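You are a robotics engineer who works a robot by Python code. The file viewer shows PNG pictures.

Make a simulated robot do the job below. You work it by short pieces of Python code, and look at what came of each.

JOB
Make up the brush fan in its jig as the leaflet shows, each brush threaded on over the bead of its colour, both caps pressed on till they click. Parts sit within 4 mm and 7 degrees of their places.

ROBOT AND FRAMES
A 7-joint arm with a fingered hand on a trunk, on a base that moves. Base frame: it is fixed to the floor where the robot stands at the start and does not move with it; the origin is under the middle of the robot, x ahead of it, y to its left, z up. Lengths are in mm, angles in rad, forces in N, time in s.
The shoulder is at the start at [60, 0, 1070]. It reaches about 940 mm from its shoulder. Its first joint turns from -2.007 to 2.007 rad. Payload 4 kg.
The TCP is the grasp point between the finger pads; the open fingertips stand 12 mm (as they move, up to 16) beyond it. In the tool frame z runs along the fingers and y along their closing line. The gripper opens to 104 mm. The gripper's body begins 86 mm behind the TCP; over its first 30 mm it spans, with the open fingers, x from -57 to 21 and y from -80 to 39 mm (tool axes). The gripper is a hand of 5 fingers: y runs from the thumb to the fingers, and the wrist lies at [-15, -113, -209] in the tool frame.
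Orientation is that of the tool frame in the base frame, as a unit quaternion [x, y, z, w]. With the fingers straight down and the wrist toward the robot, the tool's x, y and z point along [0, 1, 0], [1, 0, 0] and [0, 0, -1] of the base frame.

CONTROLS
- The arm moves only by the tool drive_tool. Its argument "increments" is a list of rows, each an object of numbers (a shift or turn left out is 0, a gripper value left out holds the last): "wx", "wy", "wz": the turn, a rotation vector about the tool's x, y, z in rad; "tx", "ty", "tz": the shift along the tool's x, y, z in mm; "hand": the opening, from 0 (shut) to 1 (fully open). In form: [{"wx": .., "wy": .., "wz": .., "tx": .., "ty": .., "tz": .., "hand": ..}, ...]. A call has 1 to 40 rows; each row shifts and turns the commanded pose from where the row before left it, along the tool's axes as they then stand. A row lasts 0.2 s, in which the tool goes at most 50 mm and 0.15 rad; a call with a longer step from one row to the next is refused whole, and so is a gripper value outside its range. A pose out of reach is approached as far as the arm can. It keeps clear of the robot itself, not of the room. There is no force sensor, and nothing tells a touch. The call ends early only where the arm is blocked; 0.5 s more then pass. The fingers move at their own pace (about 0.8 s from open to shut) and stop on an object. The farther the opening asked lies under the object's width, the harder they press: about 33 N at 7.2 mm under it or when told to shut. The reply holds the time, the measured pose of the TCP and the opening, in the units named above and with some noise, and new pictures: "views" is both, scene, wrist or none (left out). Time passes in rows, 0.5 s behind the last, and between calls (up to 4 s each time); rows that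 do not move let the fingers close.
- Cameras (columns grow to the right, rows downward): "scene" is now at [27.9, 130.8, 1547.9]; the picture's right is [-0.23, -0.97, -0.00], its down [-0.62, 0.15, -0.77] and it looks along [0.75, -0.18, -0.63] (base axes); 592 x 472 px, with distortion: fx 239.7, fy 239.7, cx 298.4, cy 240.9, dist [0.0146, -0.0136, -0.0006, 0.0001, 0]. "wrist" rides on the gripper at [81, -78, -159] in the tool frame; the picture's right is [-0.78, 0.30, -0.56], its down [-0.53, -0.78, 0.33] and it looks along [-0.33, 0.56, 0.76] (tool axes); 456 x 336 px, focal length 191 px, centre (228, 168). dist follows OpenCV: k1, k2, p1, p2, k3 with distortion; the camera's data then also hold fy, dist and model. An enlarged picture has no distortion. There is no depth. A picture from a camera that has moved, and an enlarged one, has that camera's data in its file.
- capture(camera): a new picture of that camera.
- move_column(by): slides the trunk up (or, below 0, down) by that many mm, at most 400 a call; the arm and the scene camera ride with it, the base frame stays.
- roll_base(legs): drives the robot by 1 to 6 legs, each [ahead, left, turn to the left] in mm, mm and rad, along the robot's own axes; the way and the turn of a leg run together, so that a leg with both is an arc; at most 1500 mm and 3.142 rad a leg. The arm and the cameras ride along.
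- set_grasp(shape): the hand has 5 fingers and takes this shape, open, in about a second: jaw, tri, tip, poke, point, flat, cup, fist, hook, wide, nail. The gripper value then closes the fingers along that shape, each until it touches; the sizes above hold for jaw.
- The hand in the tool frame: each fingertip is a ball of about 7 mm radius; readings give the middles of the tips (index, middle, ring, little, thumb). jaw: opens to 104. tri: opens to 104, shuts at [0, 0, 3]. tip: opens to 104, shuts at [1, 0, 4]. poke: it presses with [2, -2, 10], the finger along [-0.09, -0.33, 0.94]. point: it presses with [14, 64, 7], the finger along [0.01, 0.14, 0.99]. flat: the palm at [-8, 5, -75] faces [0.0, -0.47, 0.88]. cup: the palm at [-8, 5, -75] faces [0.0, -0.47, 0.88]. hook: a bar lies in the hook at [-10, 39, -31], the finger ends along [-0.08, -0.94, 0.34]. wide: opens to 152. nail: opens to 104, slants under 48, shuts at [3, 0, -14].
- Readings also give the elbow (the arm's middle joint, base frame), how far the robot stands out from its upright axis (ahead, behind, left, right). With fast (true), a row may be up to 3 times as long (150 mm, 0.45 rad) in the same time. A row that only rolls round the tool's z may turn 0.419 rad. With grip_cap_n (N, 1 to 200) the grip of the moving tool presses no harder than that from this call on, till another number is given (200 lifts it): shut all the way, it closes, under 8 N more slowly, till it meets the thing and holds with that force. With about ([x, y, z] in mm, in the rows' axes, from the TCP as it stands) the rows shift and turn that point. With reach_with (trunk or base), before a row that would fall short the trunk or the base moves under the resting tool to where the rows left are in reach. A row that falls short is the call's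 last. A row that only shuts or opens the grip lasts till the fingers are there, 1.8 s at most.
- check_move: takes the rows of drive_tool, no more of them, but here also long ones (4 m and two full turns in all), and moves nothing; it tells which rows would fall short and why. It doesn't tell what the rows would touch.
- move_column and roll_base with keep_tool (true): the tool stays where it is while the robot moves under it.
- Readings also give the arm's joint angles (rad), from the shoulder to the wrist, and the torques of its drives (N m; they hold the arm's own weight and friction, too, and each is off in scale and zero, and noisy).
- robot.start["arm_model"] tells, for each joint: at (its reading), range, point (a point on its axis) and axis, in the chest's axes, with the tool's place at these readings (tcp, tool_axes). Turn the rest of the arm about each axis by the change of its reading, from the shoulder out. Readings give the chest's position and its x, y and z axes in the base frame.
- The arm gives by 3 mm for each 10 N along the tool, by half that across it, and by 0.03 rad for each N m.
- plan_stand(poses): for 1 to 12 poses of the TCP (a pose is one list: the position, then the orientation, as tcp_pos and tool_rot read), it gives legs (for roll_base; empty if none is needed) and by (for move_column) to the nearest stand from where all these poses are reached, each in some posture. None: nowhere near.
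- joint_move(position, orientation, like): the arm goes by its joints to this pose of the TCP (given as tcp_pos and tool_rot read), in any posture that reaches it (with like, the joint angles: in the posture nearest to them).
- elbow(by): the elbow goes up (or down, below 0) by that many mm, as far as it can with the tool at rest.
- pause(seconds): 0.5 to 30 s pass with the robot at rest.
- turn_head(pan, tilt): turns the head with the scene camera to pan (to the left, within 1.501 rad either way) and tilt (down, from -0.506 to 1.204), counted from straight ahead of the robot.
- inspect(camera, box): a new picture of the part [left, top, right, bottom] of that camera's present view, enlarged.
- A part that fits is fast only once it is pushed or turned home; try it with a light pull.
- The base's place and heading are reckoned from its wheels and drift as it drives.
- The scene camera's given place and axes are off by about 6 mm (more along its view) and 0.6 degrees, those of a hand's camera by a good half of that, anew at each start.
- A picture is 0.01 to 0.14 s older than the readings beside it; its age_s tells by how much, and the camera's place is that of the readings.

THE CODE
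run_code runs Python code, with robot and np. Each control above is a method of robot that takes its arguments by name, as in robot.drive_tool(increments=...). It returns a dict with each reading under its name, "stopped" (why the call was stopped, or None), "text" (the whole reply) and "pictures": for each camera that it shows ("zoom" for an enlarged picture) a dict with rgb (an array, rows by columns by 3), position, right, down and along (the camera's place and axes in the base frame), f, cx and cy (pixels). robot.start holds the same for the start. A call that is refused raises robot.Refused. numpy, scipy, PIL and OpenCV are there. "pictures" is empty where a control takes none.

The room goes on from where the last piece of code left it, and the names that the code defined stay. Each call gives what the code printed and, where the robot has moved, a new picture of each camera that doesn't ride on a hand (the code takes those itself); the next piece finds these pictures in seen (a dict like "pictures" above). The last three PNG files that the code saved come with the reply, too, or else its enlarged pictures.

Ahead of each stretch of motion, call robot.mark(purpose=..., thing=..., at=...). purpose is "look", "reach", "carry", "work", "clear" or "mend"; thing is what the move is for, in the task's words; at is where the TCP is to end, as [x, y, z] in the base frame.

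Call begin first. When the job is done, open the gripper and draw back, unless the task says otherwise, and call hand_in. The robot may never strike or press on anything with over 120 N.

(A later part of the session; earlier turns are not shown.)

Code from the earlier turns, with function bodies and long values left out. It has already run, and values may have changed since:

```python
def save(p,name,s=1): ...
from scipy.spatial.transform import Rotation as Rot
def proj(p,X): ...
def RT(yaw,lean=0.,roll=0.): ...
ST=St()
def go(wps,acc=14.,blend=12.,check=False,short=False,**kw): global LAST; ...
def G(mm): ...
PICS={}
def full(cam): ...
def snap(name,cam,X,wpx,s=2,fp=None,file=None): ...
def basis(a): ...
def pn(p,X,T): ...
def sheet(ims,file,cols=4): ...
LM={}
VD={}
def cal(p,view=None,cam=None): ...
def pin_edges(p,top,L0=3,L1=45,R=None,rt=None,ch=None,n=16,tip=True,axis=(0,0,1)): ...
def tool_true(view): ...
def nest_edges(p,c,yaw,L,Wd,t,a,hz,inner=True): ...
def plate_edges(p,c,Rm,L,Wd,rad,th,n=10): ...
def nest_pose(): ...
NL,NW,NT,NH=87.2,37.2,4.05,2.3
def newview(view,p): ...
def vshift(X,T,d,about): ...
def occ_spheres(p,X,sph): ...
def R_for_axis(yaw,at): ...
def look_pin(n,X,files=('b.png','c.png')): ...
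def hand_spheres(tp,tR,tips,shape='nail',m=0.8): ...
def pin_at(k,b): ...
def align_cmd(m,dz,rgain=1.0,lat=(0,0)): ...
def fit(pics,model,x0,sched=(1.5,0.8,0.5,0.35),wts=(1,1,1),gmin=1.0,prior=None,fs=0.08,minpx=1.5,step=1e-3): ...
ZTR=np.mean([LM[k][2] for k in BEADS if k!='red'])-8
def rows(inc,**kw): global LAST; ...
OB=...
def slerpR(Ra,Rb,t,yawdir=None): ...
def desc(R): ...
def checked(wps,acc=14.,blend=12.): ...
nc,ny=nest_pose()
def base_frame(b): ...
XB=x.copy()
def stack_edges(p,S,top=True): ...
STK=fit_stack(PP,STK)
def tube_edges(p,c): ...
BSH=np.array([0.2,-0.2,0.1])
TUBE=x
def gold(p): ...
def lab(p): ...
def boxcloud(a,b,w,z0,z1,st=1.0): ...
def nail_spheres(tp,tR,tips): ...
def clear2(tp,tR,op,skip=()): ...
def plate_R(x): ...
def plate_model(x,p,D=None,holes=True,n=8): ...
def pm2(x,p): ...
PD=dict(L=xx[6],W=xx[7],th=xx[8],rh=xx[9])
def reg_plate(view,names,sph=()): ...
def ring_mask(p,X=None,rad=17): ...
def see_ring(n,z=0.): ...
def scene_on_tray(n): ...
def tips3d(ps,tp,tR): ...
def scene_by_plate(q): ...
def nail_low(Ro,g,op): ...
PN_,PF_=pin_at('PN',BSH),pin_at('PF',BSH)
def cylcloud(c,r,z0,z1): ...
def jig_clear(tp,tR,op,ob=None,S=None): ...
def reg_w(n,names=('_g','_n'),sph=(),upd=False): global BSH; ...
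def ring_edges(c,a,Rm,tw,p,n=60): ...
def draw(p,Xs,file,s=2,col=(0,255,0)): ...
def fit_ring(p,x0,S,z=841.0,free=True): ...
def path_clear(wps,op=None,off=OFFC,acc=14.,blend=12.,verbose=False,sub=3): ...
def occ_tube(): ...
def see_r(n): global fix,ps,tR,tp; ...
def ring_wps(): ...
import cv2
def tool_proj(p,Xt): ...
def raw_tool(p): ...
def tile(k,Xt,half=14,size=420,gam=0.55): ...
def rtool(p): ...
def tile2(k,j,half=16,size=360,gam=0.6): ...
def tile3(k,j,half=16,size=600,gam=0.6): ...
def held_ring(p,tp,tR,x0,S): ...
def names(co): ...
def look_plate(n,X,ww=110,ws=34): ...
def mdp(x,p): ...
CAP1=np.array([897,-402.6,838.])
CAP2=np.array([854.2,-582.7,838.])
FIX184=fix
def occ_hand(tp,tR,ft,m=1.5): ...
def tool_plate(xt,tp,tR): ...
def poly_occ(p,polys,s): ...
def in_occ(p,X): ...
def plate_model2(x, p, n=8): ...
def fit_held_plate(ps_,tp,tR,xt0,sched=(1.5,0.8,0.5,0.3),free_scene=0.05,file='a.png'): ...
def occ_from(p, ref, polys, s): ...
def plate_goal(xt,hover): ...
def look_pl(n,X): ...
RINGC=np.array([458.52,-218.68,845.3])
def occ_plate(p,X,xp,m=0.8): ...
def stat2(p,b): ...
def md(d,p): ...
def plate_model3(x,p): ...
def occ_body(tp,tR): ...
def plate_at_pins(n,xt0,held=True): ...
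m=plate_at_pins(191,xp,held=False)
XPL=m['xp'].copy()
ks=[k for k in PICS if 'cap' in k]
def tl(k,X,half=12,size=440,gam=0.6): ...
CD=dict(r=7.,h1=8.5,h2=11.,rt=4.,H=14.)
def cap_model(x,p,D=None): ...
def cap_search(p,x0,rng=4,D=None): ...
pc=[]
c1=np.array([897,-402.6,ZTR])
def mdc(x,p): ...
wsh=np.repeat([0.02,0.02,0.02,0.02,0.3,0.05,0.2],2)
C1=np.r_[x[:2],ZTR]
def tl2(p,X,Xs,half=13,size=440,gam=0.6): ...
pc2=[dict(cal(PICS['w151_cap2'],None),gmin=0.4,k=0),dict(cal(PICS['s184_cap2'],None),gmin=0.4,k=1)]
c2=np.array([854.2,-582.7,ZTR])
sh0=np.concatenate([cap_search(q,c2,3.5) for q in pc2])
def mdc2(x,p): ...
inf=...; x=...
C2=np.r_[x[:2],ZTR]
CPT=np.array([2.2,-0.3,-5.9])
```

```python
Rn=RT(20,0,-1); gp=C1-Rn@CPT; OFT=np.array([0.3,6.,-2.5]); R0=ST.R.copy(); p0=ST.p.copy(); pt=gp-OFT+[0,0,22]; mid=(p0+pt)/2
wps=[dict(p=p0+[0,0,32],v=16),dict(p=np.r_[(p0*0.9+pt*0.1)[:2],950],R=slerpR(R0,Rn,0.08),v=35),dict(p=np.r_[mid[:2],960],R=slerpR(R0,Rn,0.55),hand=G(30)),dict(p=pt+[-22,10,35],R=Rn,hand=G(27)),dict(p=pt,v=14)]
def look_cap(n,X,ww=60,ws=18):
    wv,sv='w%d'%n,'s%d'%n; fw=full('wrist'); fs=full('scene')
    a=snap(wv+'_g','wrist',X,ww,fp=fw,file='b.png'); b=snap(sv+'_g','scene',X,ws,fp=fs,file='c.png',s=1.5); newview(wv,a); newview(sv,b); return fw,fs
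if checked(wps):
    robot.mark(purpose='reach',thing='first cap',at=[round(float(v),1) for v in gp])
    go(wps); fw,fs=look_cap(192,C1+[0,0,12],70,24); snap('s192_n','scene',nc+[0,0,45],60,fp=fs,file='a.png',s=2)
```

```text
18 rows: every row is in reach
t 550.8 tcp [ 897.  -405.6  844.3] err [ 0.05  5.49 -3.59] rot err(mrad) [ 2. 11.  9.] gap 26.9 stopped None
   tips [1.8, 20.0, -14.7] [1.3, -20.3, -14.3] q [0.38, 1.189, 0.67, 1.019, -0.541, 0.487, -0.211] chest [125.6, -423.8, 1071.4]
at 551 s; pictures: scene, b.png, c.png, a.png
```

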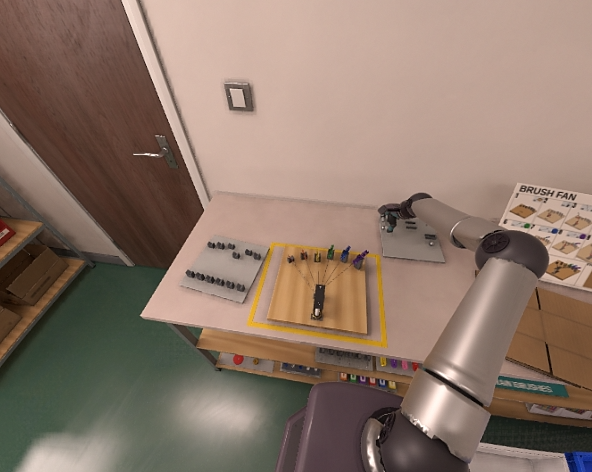

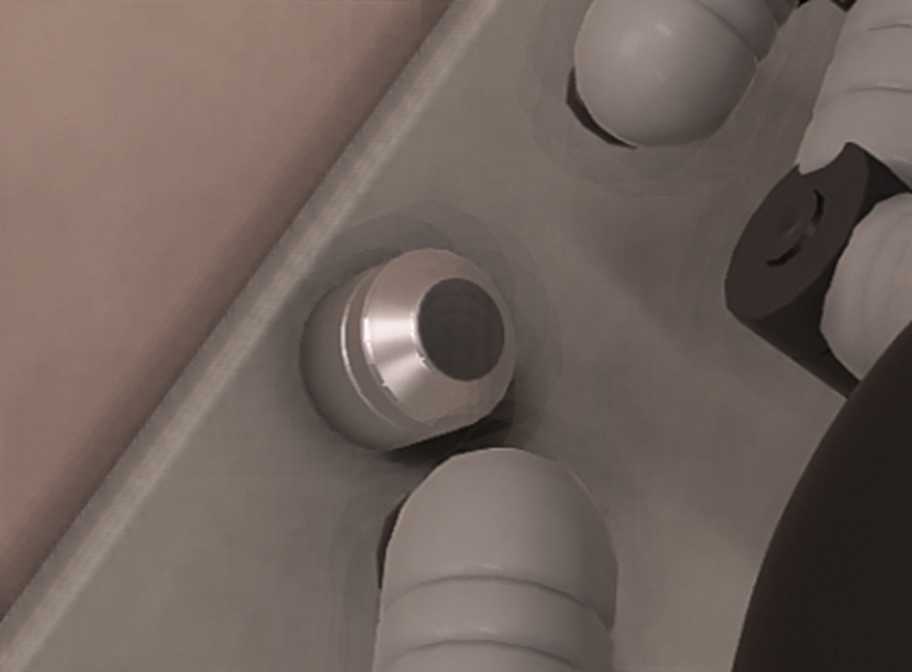

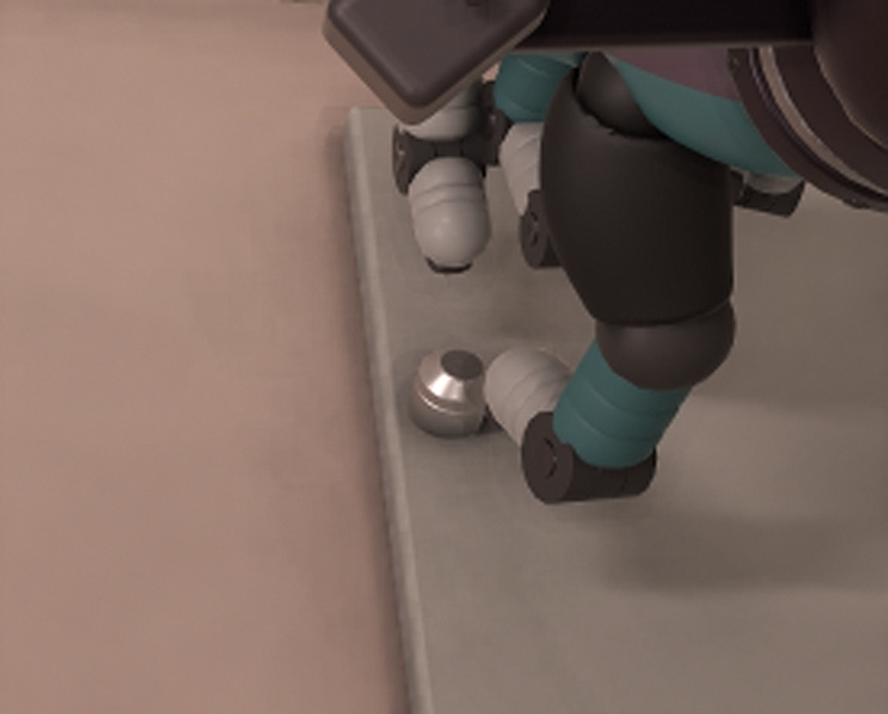

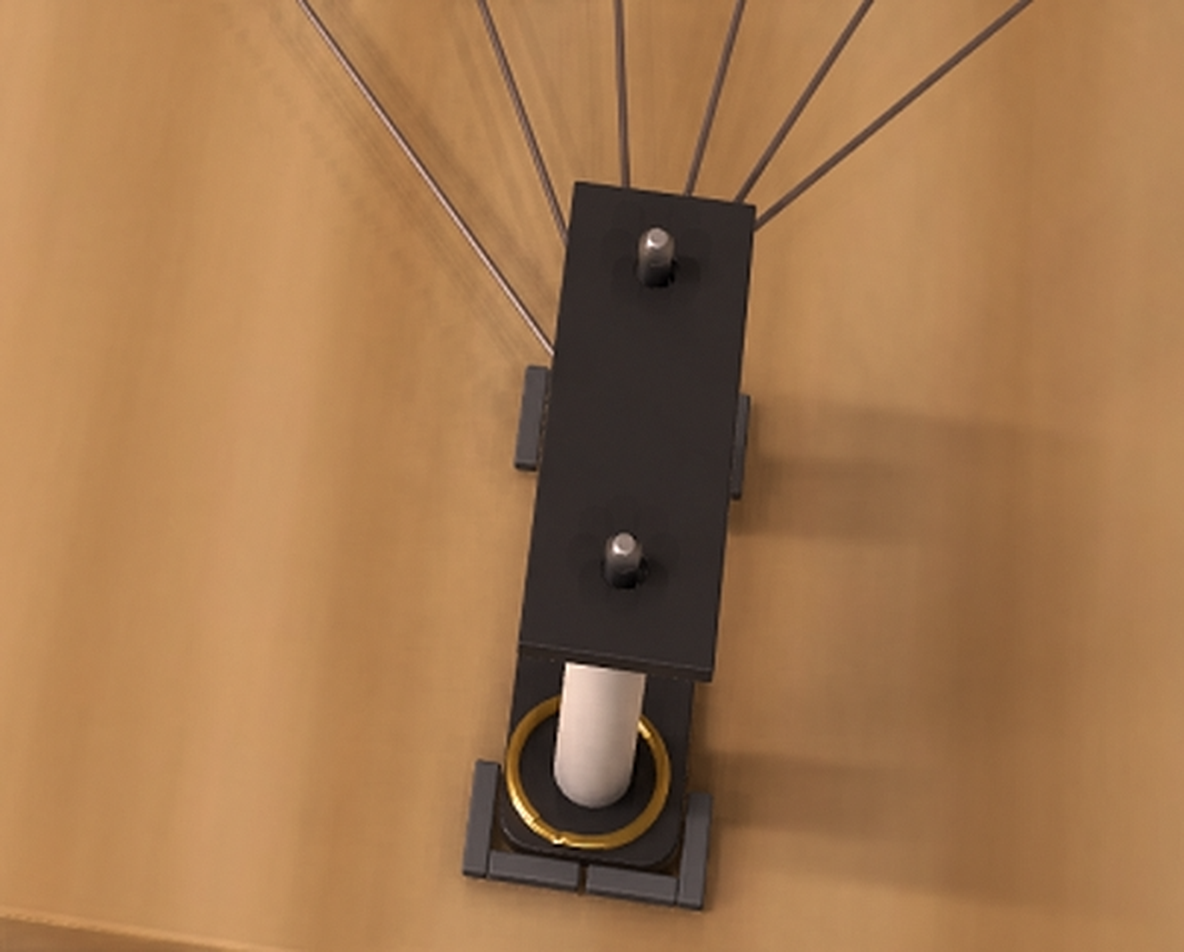

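```python
newview('s192n',PICS['s192_n']); q=cal(PICS['s192_n'],'s192n'); q['gmin']=0.5
X,T=stat2(q,BSH); cyl=[(np.r_[TUBE[:2],z],6.0) for z in np.arange(853,904,2)]; q['sw']=1.0*~(occ_plate(q,X,XPL,1.5)|((np.arange(len(X))>=len(X)-60)&occ_spheres(q,X,cyl)))
def md(v,p):
    X,T=stat2(p,BSH); X2,T2_,w=plate_model2(v[2:],p); return np.vstack([X,X2[:80]])+v[0]*p['right']+v[1]*p['down'],np.vstack([T,T2_[:80]]),np.r_[p['sw'],w[:80]]
def pri(v):
    Rm=plate_R(v[2:]); return np.r_[((v[2:5]+Rm@[25,0,-2])[:2]-PN_[:2])*0.15,((v[2:5]+Rm@[-25,0,-2])[:2]-PF_[:2])*0.15,((v[2:5]+Rm@[25,0,-PD['th']])[2]-908.6)*0.3]
v,inf=fit([q],md,np.r_[0,0,XPL],sched=(2,1,0.5,0.3),prior=pri); XPL=v[2:].copy(); Rm=plate_R(XPL); print(v[:5].round(2),np.degrees(v[5:]).round(2),inf['per'],'holes (top)',XPL[:3]+Rm@[25,0,0],XPL[:3]+Rm@[-25,0,0])
q['position']=q['position']-v[0]*q['right']-v[1]*q['down']
for k_,P0 in (('PN',PN_),('PF',PF_)):
    x,inf=fit([q],lambda x,p:pin_edges(p,np.r_[x,P0[2]],L0=2.5,L1=5.5,n=6),P0[:2],sched=(0.8,0.5,0.3),gmin=0.5); print(k_,x-P0[:2],inf['per'])
def see_cap(n,C):
    wv,sv='w%d'%n,'s%d'%n; VD[wv]=np.zeros(6); VD[sv]=np.zeros(6); tp,tR=tool_true(wv); ft=np.array(PICS[wv+'_g']['read']['fingertips']); S=hand_spheres(tp,tR,(ft[0],ft[4]),m=0.8); out=[]; ims=[]
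    for nm,v_ in ((wv+'_g',wv),(sv+'_g',sv)):
        q=cal(PICS[nm],v_); q['gmin']=0.4; q['ow']=1.0*~occ_spheres(q,cap_model(C,q)[0],S); s0=cap_search(q,C,3)
        def md(d,p): X,T,w=cap_model(C,p); return X+d[0]*p['right']+d[1]*p['down'],T,w*p['ow']
        d,inf=fit([q],md,s0,sched=(0.8,0.5,0.3)); dv=d[0]*q['right']+d[1]*q['down']; q['position']=q['position']-dv; print(nm,d,inf['per']); out.append(q)
        if v_==wv: tp=tp-dv
        X,T,w=cap_model(C,q); ims.append(tl2(q,C+[0,0,7],X[w*q['ow']>0],half=16))
    sheet(ims,'a.png',2); tips=tips3d(out,tp,tR)
    print('cap in tool',tR.T@(C-tp),'tool-cmd',tp-ST.p,'balls - cap bottom (tool axes)',[(tR.T@(t_-C)).round(2) for t_ in tips],'read',ft[[0,4]]); return tp,tR,tips
tp,tR,tips=see_cap(192,C1)
```

```text
[   0.32    0.02  483.92 -217.86  912.41] [-173.64   -1.37   -2.58] [(220, 408)] holes (top) [ 459.08 -220.63  913.01] [ 508.76 -215.1   911.81]
PN [-0.33 -0.04] [(23, 26)]
PF [-0.16  0.23] [(24, 26)]
w192_g [-0.8 -0.3] [(82, 84)]
s192_g [-0.23  0.31] [(55, 84)]
tip [ 915.72 -396.93  857.56    6.72] in tool [  2.32  20.87 -14.48] [(25, 29), (24, 29)]
tip [ 876.52 -411.45  858.18    7.62] in tool [  2.45 -20.92 -15.43] [(19, 25), (19, 26)]
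cap in tool [ 3.22  0.12 13.64] tool-cmd [ 0.11  4.78 -4.98] balls - cap bottom (tool axes) [array([ -0.9 ,  20.75, -28.12]), array([ -0.77, -21.04, -29.07])] read [[  1.8  20.  -14.7]
 [  1.3 -20.3 -14.3]]
at 551 s; pictures: a.png
```

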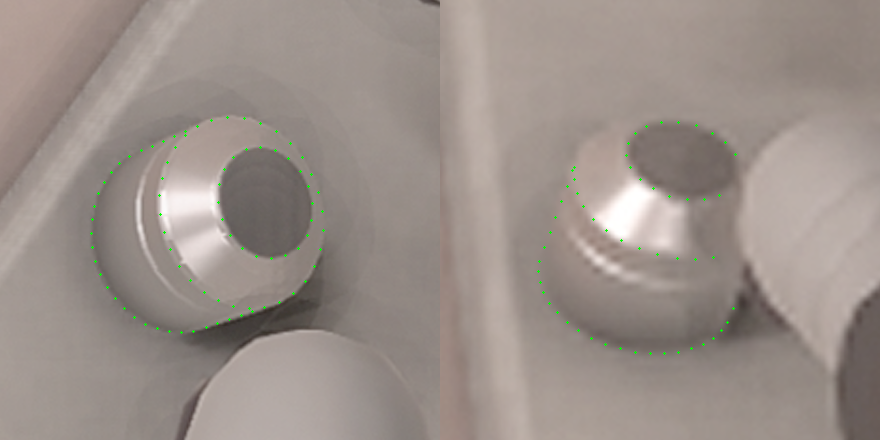

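```python
dw=tR@np.array([0.7,-0.6,0])+[0,0,-19.7]
go([dict(p=ST.p+dw+[0,0,7],hand=G(23),v=9.),dict(p=ST.p+dw,v=4.)],blend=2)
fw,fs=look_cap(193,C1+[0,0,7],60,20); tp,tR,tips=see_cap(193,C1)
```

```text
t 552.1 tcp [ 897.6 -403.9  823.1] err [ 1.45  6.74 -5.09] rot err(mrad) [ 2. 11.  9.] gap 22.6 stopped None
   tips [3.1, 18.5, -14.9] [1.8, -19.0, -15.0] q [0.372, 1.22, 0.656, 1.014, -0.546, 0.456, -0.213] chest [125.5, -423.8, 1071.4]
w193_g [-0.59 -0.14] [(76, 84)]
s193_g [-0.24  0.24] [(38, 84)]
tip [ 913.92 -396.31  837.8     6.77] in tool [  1.99  19.28 -13.27] [(25, 29), (22, 29)]
tip [ 878.66 -409.69  838.84    7.74] in tool [  1.77 -18.42 -14.68] [(24, 25), (21, 26)]
cap in tool [ 1.77  0.13 -4.94] tool-cmd [ 0.51  5.81 -3.85] balls - cap bottom (tool axes) [array([ 0.23, 19.15, -8.33]), array([  0.  , -18.55,  -9.74])] read [[  3.1  18.5 -14.9]
 [  1.8 -19.  -15. ]]
at 552 s; pictures: scene, b.png, c.png, a.png
```

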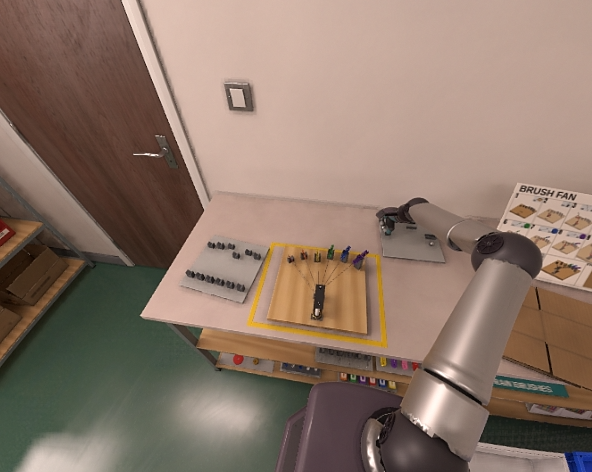

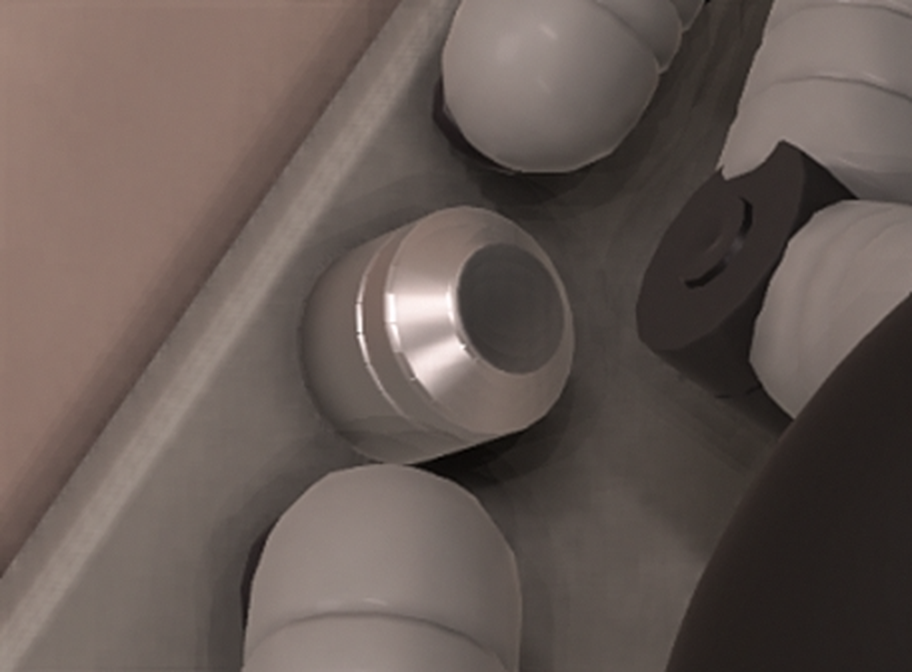

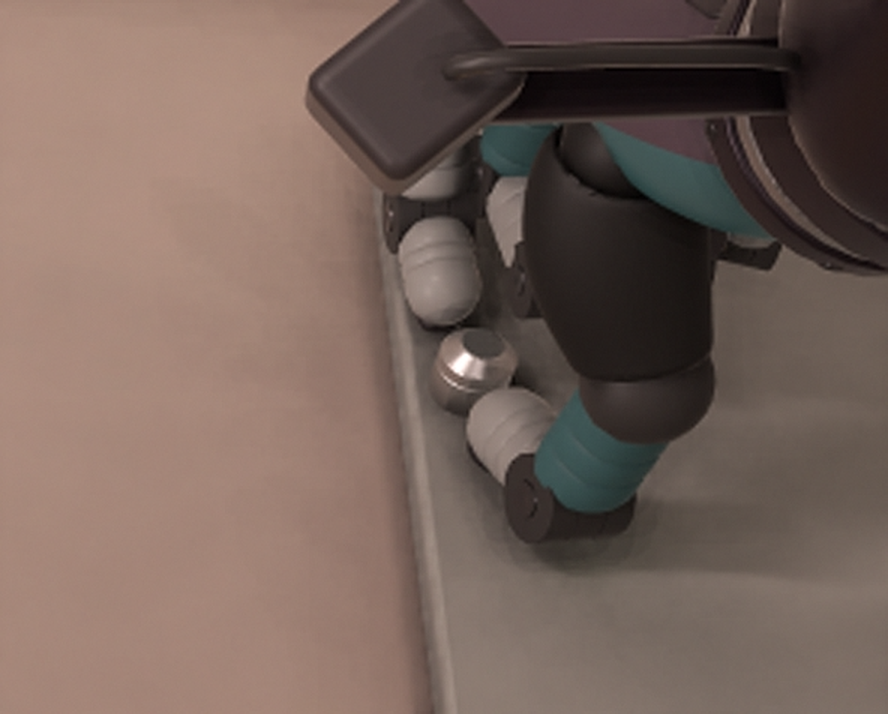

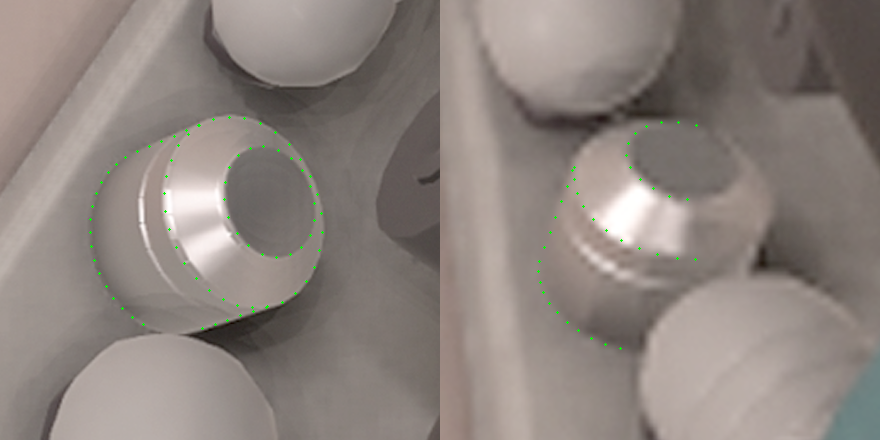

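```python
rows([dict(tx=0.2,ty=-0.5,tz=-0.7),dict(hand=0.0)],grip_cap_n=5)
robot.mark(purpose='carry',thing='first cap',at=[round(float(v),1) for v in PF_+[2,0,-14]])
go(dict(p=ST.p+[0,0,12],v=6.))
fw,fs=look_cap(194,C1+[0,0,18],60,20)
def cap_tool(xc,tp,tR):
    a=tR@np.array([xc[3],xc[4],-1.]); return np.r_[tp+tR@xc[:3],a[:2]/a[2]]
def held_cap(n,xc0,sched=(2,1.2,0.6,0.35)):
    wv,sv='w%d'%n,'s%d'%n; VD[wv]=np.zeros(6); VD[sv]=np.zeros(6); tp,tR=tool_true(wv); ft=np.array(PICS[wv+'_g']['read']['fingertips']); S=hand_spheres(tp,tR,(ft[0],ft[4]),m=0.5)
    ps_=[cal(PICS[wv+'_g'],wv),cal(PICS[sv+'_g'],sv)]
    def md(x,p):
        X,T,w=cap_model(cap_tool(x[:5],tp,tR),p)
        if p.get('cam')!='wrist': X=X+x[5]*p['right']+x[6]*p['down']
        return X,T,w*p['ow']
    x=np.r_[xc0,0,0]
    for p in ps_: p['gmin']=0.4; p['ow']=1.; p['ow']=1.0*~occ_spheres(p,md(x,p)[0],S)
    x,inf=fit(ps_,md,x,sched=sched,prior=lambda x:np.r_[(x[2]-xc0[2])*0.15,x[3:5]*0.2,x[5:]*0.04]); print('cap in tool',x[:3].round(2),'tilt',np.degrees(x[3:5]).round(1),'scene shift',x[5:].round(2),inf['per'])
    c=cap_tool(x[:5],tp,tR)[:3]; sheet([tl2(p,c+[0,0,7],md(x,p)[0][md(x,p)[2]>0],half=16) for p in ps_],'a.png',2); return x[:5]
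xc=held_cap(194,np.array([2.5,0,-5.2,0,0]))
```

```text
t 553.8 tcp [ 895.6 -403.9  823.4] err [ 0.    6.73 -5.48] rot err(mrad) [ 2. 11.  9.] gap 9.1 stopped None
   tips [2.7, 11.3, -13.0] [3.4, -13.7, -14.5] q [0.374, 1.216, 0.656, 1.021, -0.546, 0.454, -0.211] chest [125.5, -423.8, 1071.4]
[[2.7, 11.3, -13.0], [-7.7, -4.1, -53.0], [-25.2, -7.1, -61.1], [-35.7, -7.1, -66.6], [3.4, -13.7, -14.5]]
t 554.9 tcp [ 895.8 -404.2  835.3] err [ 0.2   6.43 -5.58] rot err(mrad) [ 2. 11.  9.] gap 9.0 stopped None
   tips [2.7, 11.3, -13.0] [3.4, -13.7, -14.5] q [0.375, 1.194, 0.66, 1.025, -0.539, 0.469, -0.209] chest [125.5, -423.8, 1071.4]
cap in tool [ 2.76 -1.16 -5.58] tilt [-0.1  2.6] scene shift [-0.03  0.51] [(49, 84), (36, 84)]
at 555 s; pictures: scene, b.png, c.png, a.png
```

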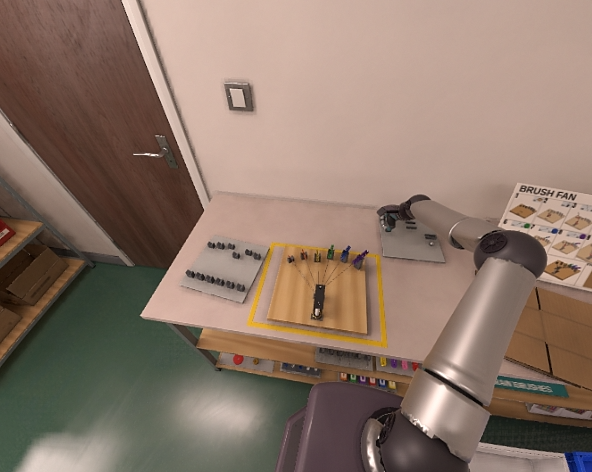

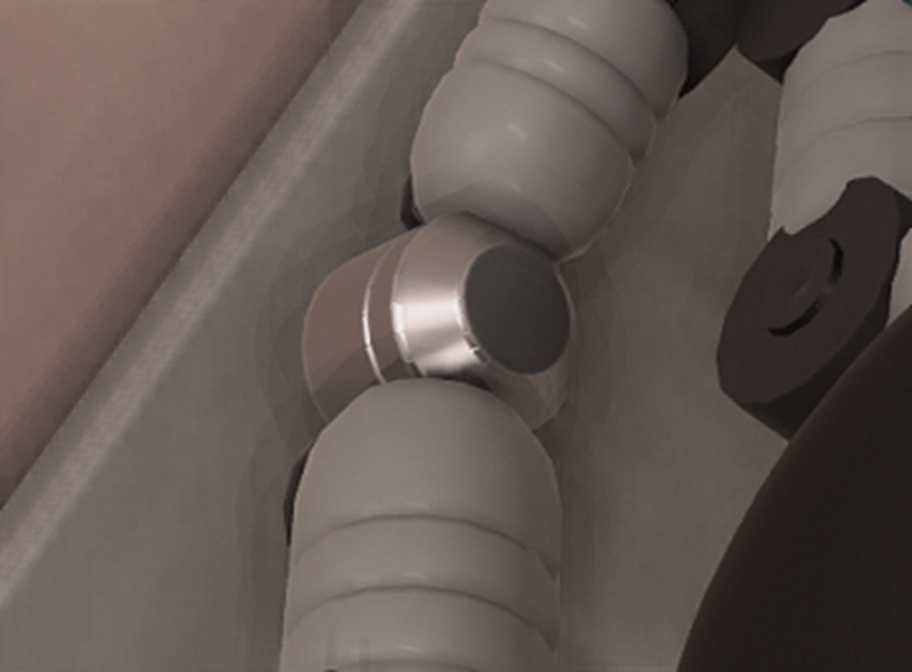

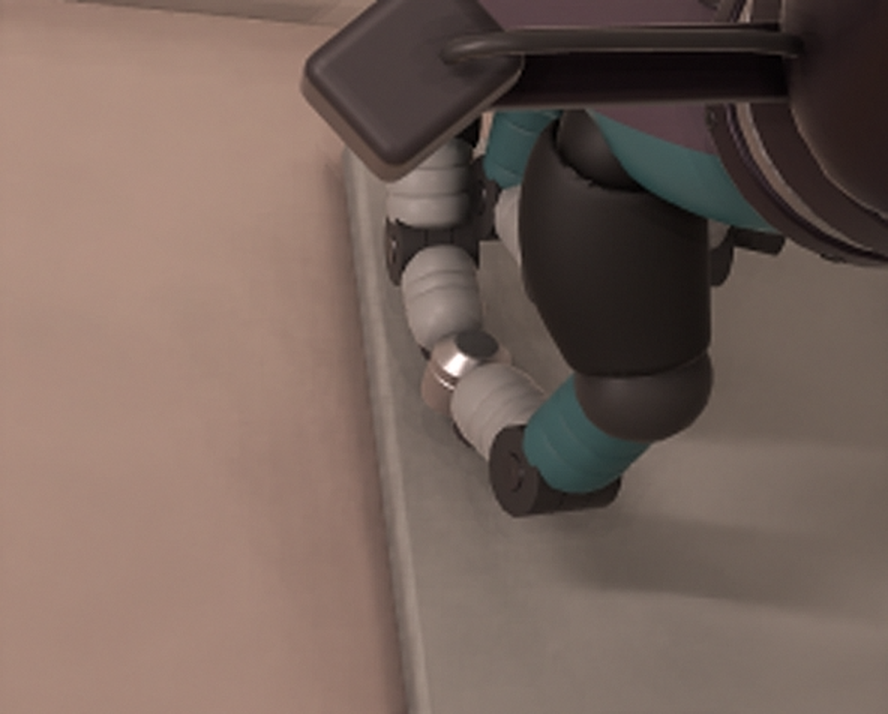

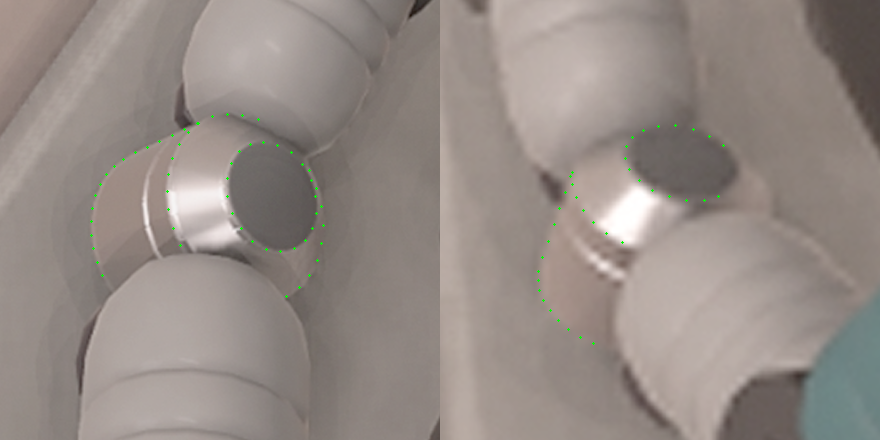

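```python
def carry_cap(xc,P,yaw,n,hover=7,off=(-1.2,0.8,0.8),via=None):
    a=np.array([xc[3],xc[4],-1.]); a/=np.linalg.norm(a); Rj=R_for_axis(yaw,a); pt=P+[0,0,hover]-Rj@xc[:3]-off; R0=ST.R.copy(); p0=ST.p.copy(); mid=(p0+pt)/2; print(desc(Rj),pt)
    wps=[dict(p=p0+[0,0,22],v=20),dict(p=np.r_[(p0*0.92+pt*0.08)[:2],915],R=slerpR(R0,Rj,0.06),v=38),dict(p=np.r_[mid[:2],965],R=slerpR(R0,Rj,0.5),v=45),dict(p=pt+[14,-8,18],R=slerpR(R0,Rj,0.97),v=45),dict(p=pt,R=Rj,v=14)]
    if not checked(wps,acc=12): return False
    go(wps,acc=12); look_pin(n,P+[0,0,hover/2+3]); return True
ok=carry_cap(xc,PF_,104,195)
save(PICS['w195_n'],'a.png',2)
```

```text
(104.0, array([-0.05, -2.65,  0.  ])) [ 512.37 -213.41  921.51]
17 rows: every row is in reach
t 558.7 tcp [ 512.8 -210.   921.4] err [ 0.43  3.41 -0.11] rot err(mrad) [-1.  9.  7.] gap 9.1 stopped None
   tips [3.0, 11.3, -13.9] [3.4, -13.7, -14.5] q [0.724, 1.068, 1.393, 1.958, -0.52, 0.782, -1.045] chest [124.2, -424.0, 1069.2]
at 559 s; pictures: scene, b.png, c.png, a.png
```

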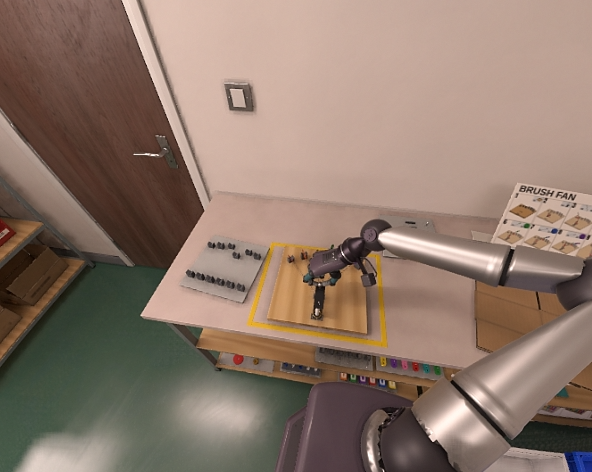

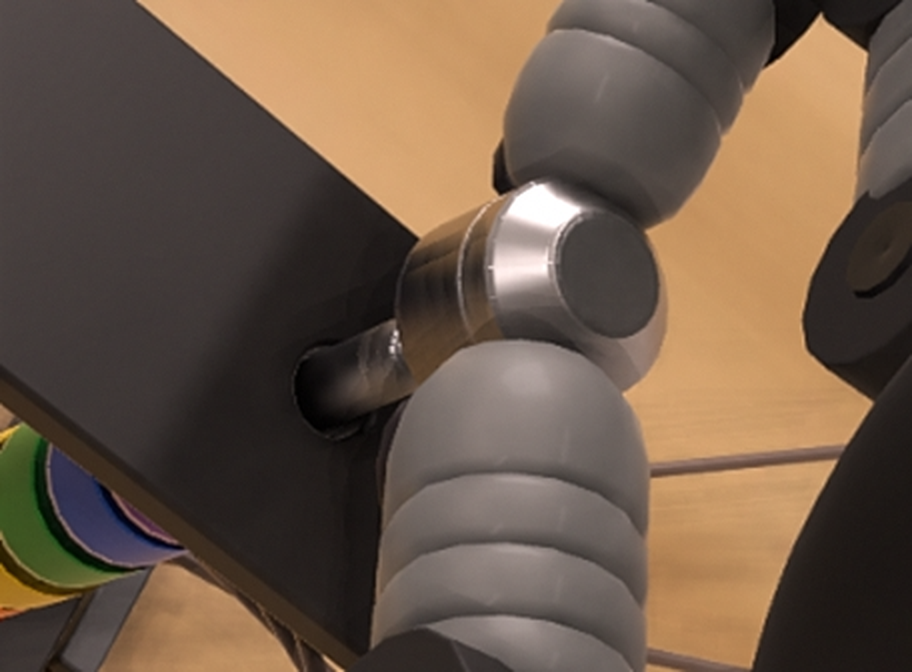

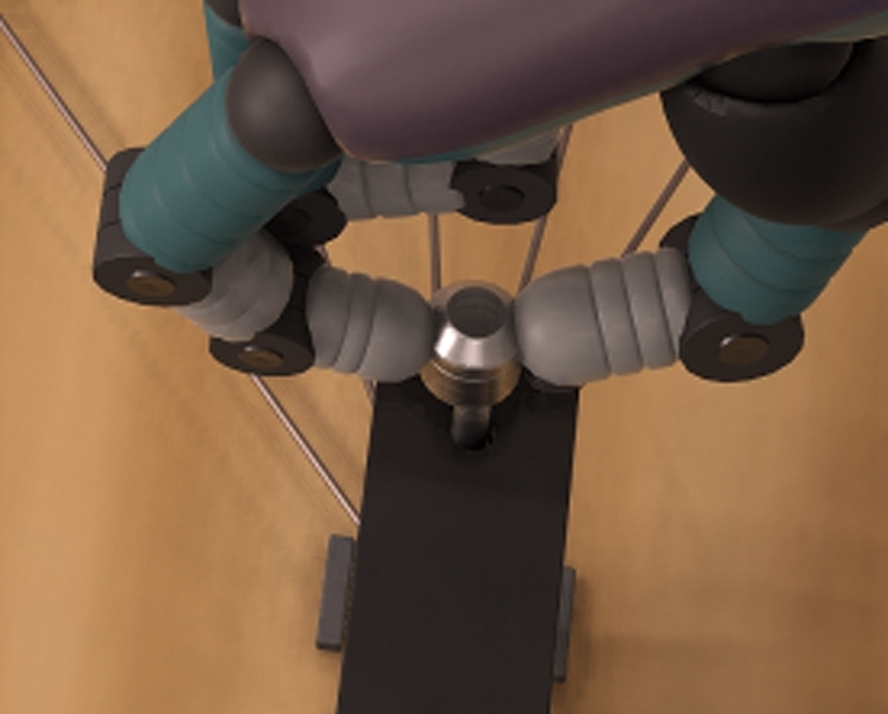

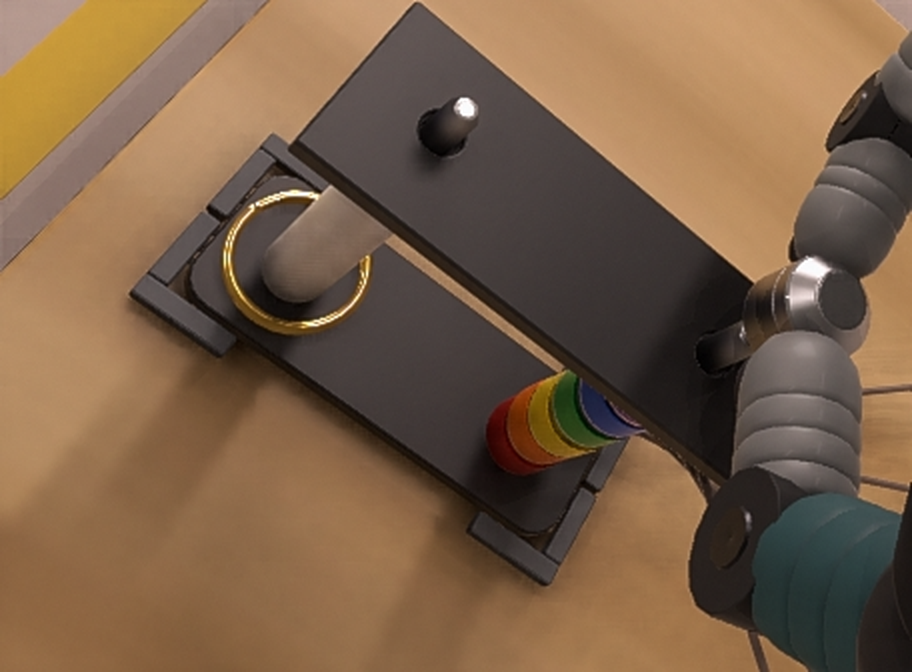

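```python
CAPS={}
def stat3(p,skip=()):
    Xs=[];Ts=[]; nc_,ny=nest_pose(); X,T=nest_edges(p,nc_,ny,NL,NW,NT,18,NH,inner=False); Xs.append(X);Ts.append(T)
    c,Rm=base_frame(BSH); X,T=plate_edges(p,c+Rm@[XB[0],XB[1],0],Rm,XB[2],XB[3],5.,XB[4],n=10); Xs.append(X[20:]);Ts.append(T[20:])
    X,T=stack_edges(p,STK,top=False); Xs.append(X);Ts.append(T); X,T=tube_edges(p,TUBE); Xs.append(X);Ts.append(T)
    X,T=ring_edges(RINGC,[0,0,1],11.65,1.08,p,30); Xs.append(X);Ts.append(T); nr_=sum(len(x_) for x_ in Xs)
    for k_ in ('PF','PN'):
        if k_ in CAPS: X,T,w=cap_model(CAPS[k_],p); X,T=X[w>0],T[w>0]
        elif k_ in skip: continue
        else: X,T=pin_edges(p,pin_at(k_,BSH),L0=2.5,L1=6.5,n=8)
        Xs.append(X);Ts.append(T)
    return np.vstack(Xs),np.vstack(Ts),nr_
def cap_at_pin(n,xc0,pin,world=False,sched=(1.5,0.8,0.4),shape='nail',hm=0.6,file='a.png',free=False):
    global XPL
    wv,sv='w%d'%n,'s%d'%n; VD[wv]=np.zeros(6); VD[sv]=np.zeros(6); ps=[]
    for nm,v,vi in ((wv+'_g',wv,0),(sv+'_g',sv,1),(wv+'_n',wv,0),(sv+'_n',sv,1)):
        q=cal(PICS[nm],v); q['vi']=vi; q['gmin']=0.5; q['big']=nm.endswith('_n'); ps.append(q)
    tp,tR=tool_true(wv); about=LM['PF']; ft=np.array(PICS[wv+'_g']['read']['fingertips']); S=hand_spheres(tp,tR,(ft[0],ft[4]),shape=shape,m=1.2)+occ_body(tp,tR)
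    x0=np.array(xc0) if world else cap_tool(xc0,tp,tR); Sc=[(x0[:3]+[0,0,z_],7.6) for z_ in (2,5,8)]
    cyl=[(np.r_[TUBE[:2],z],6.0) for z in np.arange(853,904,2)]
    for p in ps:
        X,T,nr_=stat3(p); ring=(np.arange(len(X))>=nr_-60)&(np.arange(len(X))<nr_)
        p['sw']=1.0*~(occ_spheres(p,X,S+Sc)|(occ_plate(p,X,XPL,1.5)&(np.arange(len(X))<nr_))|(ring&occ_spheres(p,X,cyl))); p['pw']=1.0*~occ_spheres(p,plate_model2(XPL,p)[0][:80],S+Sc)
    def sh(X,T,d,p): return vshift(X,T,d[:6] if p['vi']==0 else d[6:9],about)
    def mds(v,p):
        X,T,_=stat3(p); X2,T2_,_=plate_model2(v[9:15],p); return sh(np.vstack([X,X2[:80]]),np.vstack([T,T2_[:80]]),v[:9],p)+(np.r_[p['sw'],p['pw']],)
    pri=lambda v:np.r_[v[:3]/1.0*0.08,v[3:6]/3.0*0.08,v[6:9]/0.6*0.08,(v[9:12]-XPL[:3])/0.3*0.08,(v[12:15]-XPL[3:])/0.01*0.08]
    v,i0=fit(ps[2:],mds,np.r_[np.zeros(9),XPL],sched=(3.0,1.5,0.7,0.4),prior=pri); d=v[:9]
    Rw=Rot.from_rotvec(d[3:6]*1e-3).as_matrix(); back=lambda X:(X-about-d[:3])@Rw+about
    if not world: x0=cap_tool(xc0,back(tp),Rw.T@tR)
    S2=hand_spheres(back(tp),Rw.T@tR,(ft[0],ft[4]),shape=shape,m=hm)
    for p in ps:
        X=cap_model(x0,p)[0]; o=np.array(p['position']); p['cw']=np.zeros(len(X)) if p['big'] else 1.0*~occ_spheres(p,X,[(c_,r_) for c_,r_ in S2 if np.linalg.norm(c_-o)<np.linalg.norm(x0[:3]+[0,0,7]-o)+1.5])
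    def mdc(x,p): X,T,w=cap_model(x,p); return sh(X,T,d,p)+(w*p['cw'],)
    x,i1=fit(ps[:2],mdc,x0,sched=sched,prior=lambda x:np.r_[(x[:3]-x0[:3])*0.02,(x[3:]-x0[3:])*0.3])
    def mda(u,p):
        X,T,w=mds(u[:15],p); X2,T2_,w2=cap_model(u[15:],p); X2,T2_=sh(X2,T2_,u[:9],p); return np.vstack([X,X2]),np.vstack([T,T2_]),np.r_[w,w2*p['cw']]
    u,i2=fit(ps,mda,np.r_[v,x],sched=(0.5,0.3),prior=lambda u:np.r_[pri(u[:15]),(u[18:]-x0[3:])*0.3]); d=u[:9]; x=u[15:]; XPL=u[9:15].copy()
    Rw=Rot.from_rotvec(d[3:6]*1e-3).as_matrix(); back=lambda X:(X-about-d[:3])@Rw+about; tp,tR=back(tp),Rw.T@tR
    a=np.r_[x[3:],1.]; a/=np.linalg.norm(a); at=tR.T@a; xt=np.r_[tR.T@(x[:3]-tp),-at[:2]/at[2]]; P=pin_at(pin,BSH); Rm=plate_R(XPL); zpl=(XPL[:3]+Rm@[25 if pin=='PN' else -25,0,0])[2]
    print('reg',d.round(2),i2['per'],i1['per'],'tool-cmd',tp-ST.p); print('cap bottom - pin tip',x[:3]-P,'tilt',np.degrees(x[3:]).round(1),'above plate',round(x[2]-zpl,2),'plate',XPL[:3].round(2),np.degrees(XPL[3:]).round(1),'in tool',xt[:3].round(2),np.degrees(xt[3:]).round(1))
    ims=[]
    for p in ps[:2]:
        X,T,w=mda(u,p); ims.append(tl2(p,x[:3]+[0,0,2],X[w>0],half=22,size=700,gam=0.7))
    sheet(ims,file,2); return dict(x=x,xt=xt,tp=tp,tR=tR,axis=a,bot=x[:3],pin=P)
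m=cap_at_pin(195,xc,'PF')
```

```text
reg [-0.58 -0.3   1.12  4.98  3.46  3.52 -0.01 -0.03 -0.01] [(86, 476), (117, 476), (179, 476), (203, 476)] [(20, 84), (51, 84)] tool-cmd [-0.18  2.15 -0.44]
cap bottom - pin tip [1.2  1.33 5.18] tilt [ 1.5 -0.2] above plate 14.7 plate [ 484.08 -217.86  912.14] [-173.8   -1.9   -0.5] in tool [ 2.63 -1.25 -4.99] [-1.1  2. ]
at 559 s; pictures: a.png
```

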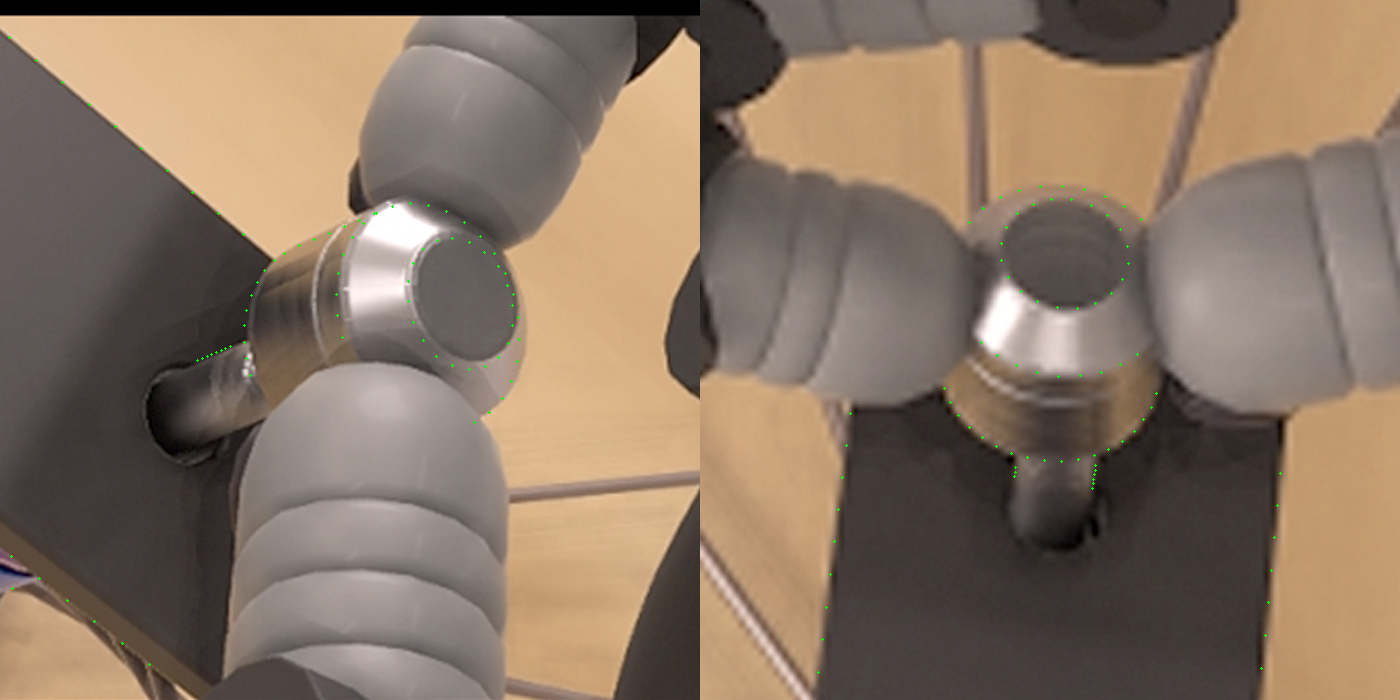

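```python
for dz,tx_ in ((-0.9,0),(-0.5,0.03),(-1.4,-0.0)):
    x0=xc+np.array([0,0,0,0,0.]); x0[:3]=m['xt'][:3]+np.array([-0.2,0.2,dz]); x0[3]=tx_
    mm=cap_at_pin(195,x0,'PF',sched=(0.8,0.5,0.3),file='a.png' if dz==-0.9 else 'b.png')
```

```text
reg [-0.6  -0.37  1.22  5.23  3.17  4.43  0.13 -0.01 -0.39] [(91, 476), (118, 476), (167, 476), (207, 476)] [(35, 84), (44, 84)] tool-cmd [-0.15  2.22 -0.55]
cap bottom - pin tip [1.05 1.19 5.75] tilt [1.  1.2] above plate 15.19 plate [ 484.11 -217.86  912.25] [-173.8   -2.    -0.2] in tool [ 2.86 -1.38 -5.67] [-1.   3.4]
reg [-0.59 -0.33  1.21  3.72  2.87  5.59  0.13 -0.01 -0.39] [(97, 476), (116, 476), (175, 476), (206, 476)] [(38, 84), (45, 84)] tool-cmd [-0.15  2.18 -0.53]
cap bottom - pin tip [1.06 1.2  5.72] tilt [1. 1.] above plate 15.17 plate [ 484.1  -217.87  912.29] [-173.8   -2.1   -0.2] in tool [ 2.83 -1.33 -5.63] [-0.9  3.4]
reg [-0.6  -0.32  1.04  3.63  2.54  4.64  0.27  0.   -0.78] [(99, 476), (121, 476), (173, 476), (209, 476)] [(41, 84), (48, 84)] tool-cmd [-0.15  2.17 -0.36]
cap bottom - pin tip [1.05 1.2  5.96] tilt [1.  0.8] above plate 15.26 plate [ 484.1  -217.87  912.41] [-173.8   -2.    -0.3] in tool [ 2.84 -1.32 -5.69] [-0.9  3.2]
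at 559 s; pictures: a.png, b.png
```

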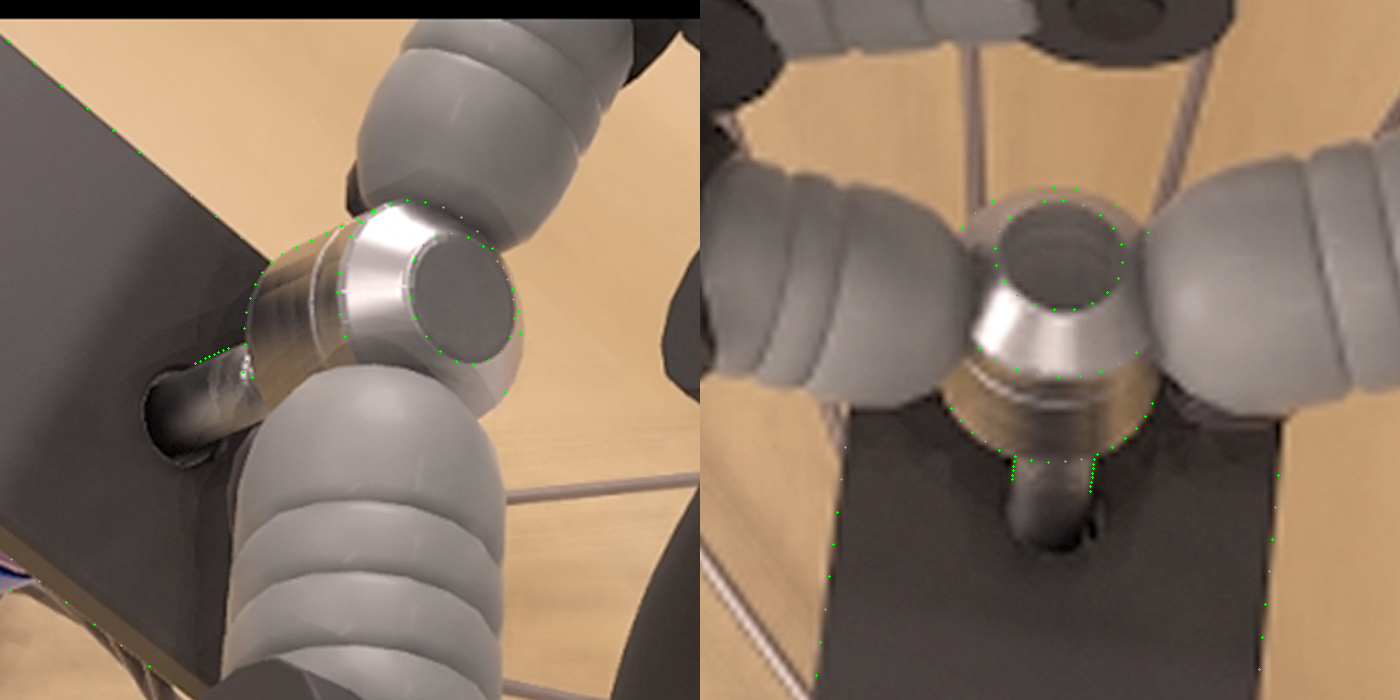

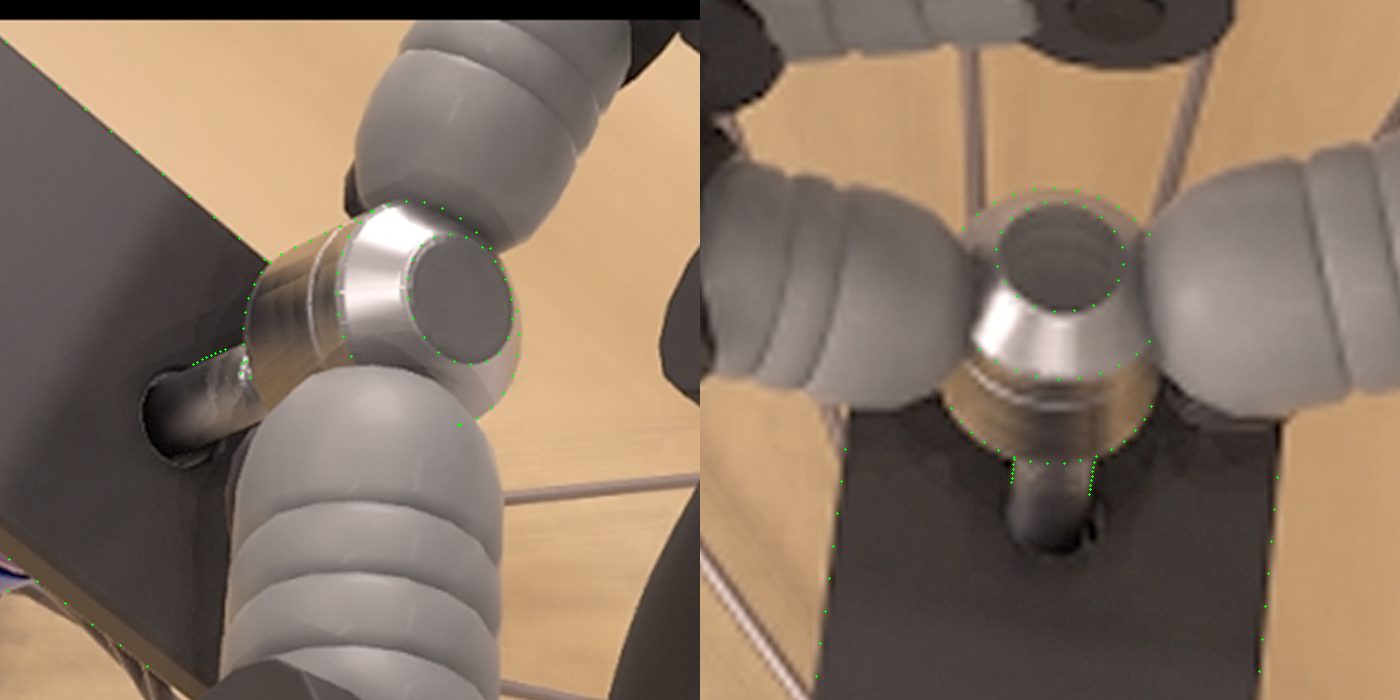

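```python
m=mm
p1,R1=align_cmd(m,1.2,lat=(-0.2,-0.5)); print(p1-ST.p)
go(dict(p=p1,R=R1,v=2.5))
look_pin(196,PF_+[0,0,4]); m=cap_at_pin(196,m['xt'],'PF',sched=(1.0,0.5,0.3))
```

```text
[-1.16 -1.61 -4.68]
t 559.7 tcp [ 511.5 -210.4  916.3] err [ 0.28  4.62 -0.53] rot err(mrad) [-2. 13.  8.] gap 9.1 stopped None
   tips [3.0, 11.3, -13.9] [3.4, -13.7, -14.5] q [0.735, 1.079, 1.389, 1.974, -0.532, 0.754, -1.059] chest [124.2, -424.0, 1069.2]
reg [ 0.65 -0.03 -0.53  0.54  0.96  7.75  0.14 -0.06 -0.3 ] [(78, 476), (103, 476), (191, 476), (190, 476)] [(24, 84), (52, 84)] tool-cmd [ 0.55  2.5  -0.33]
cap bottom - pin tip [0.84 0.5  0.17] tilt [ 0.7 -1. ] above plate 10.05 plate [ 484.08 -217.88  911.96] [-173.8   -2.3   -1.1] in tool [ 2.37 -0.8  -4.59] [-1.1  2.3]
at 560 s; pictures: scene, b.png, c.png, a.png
```

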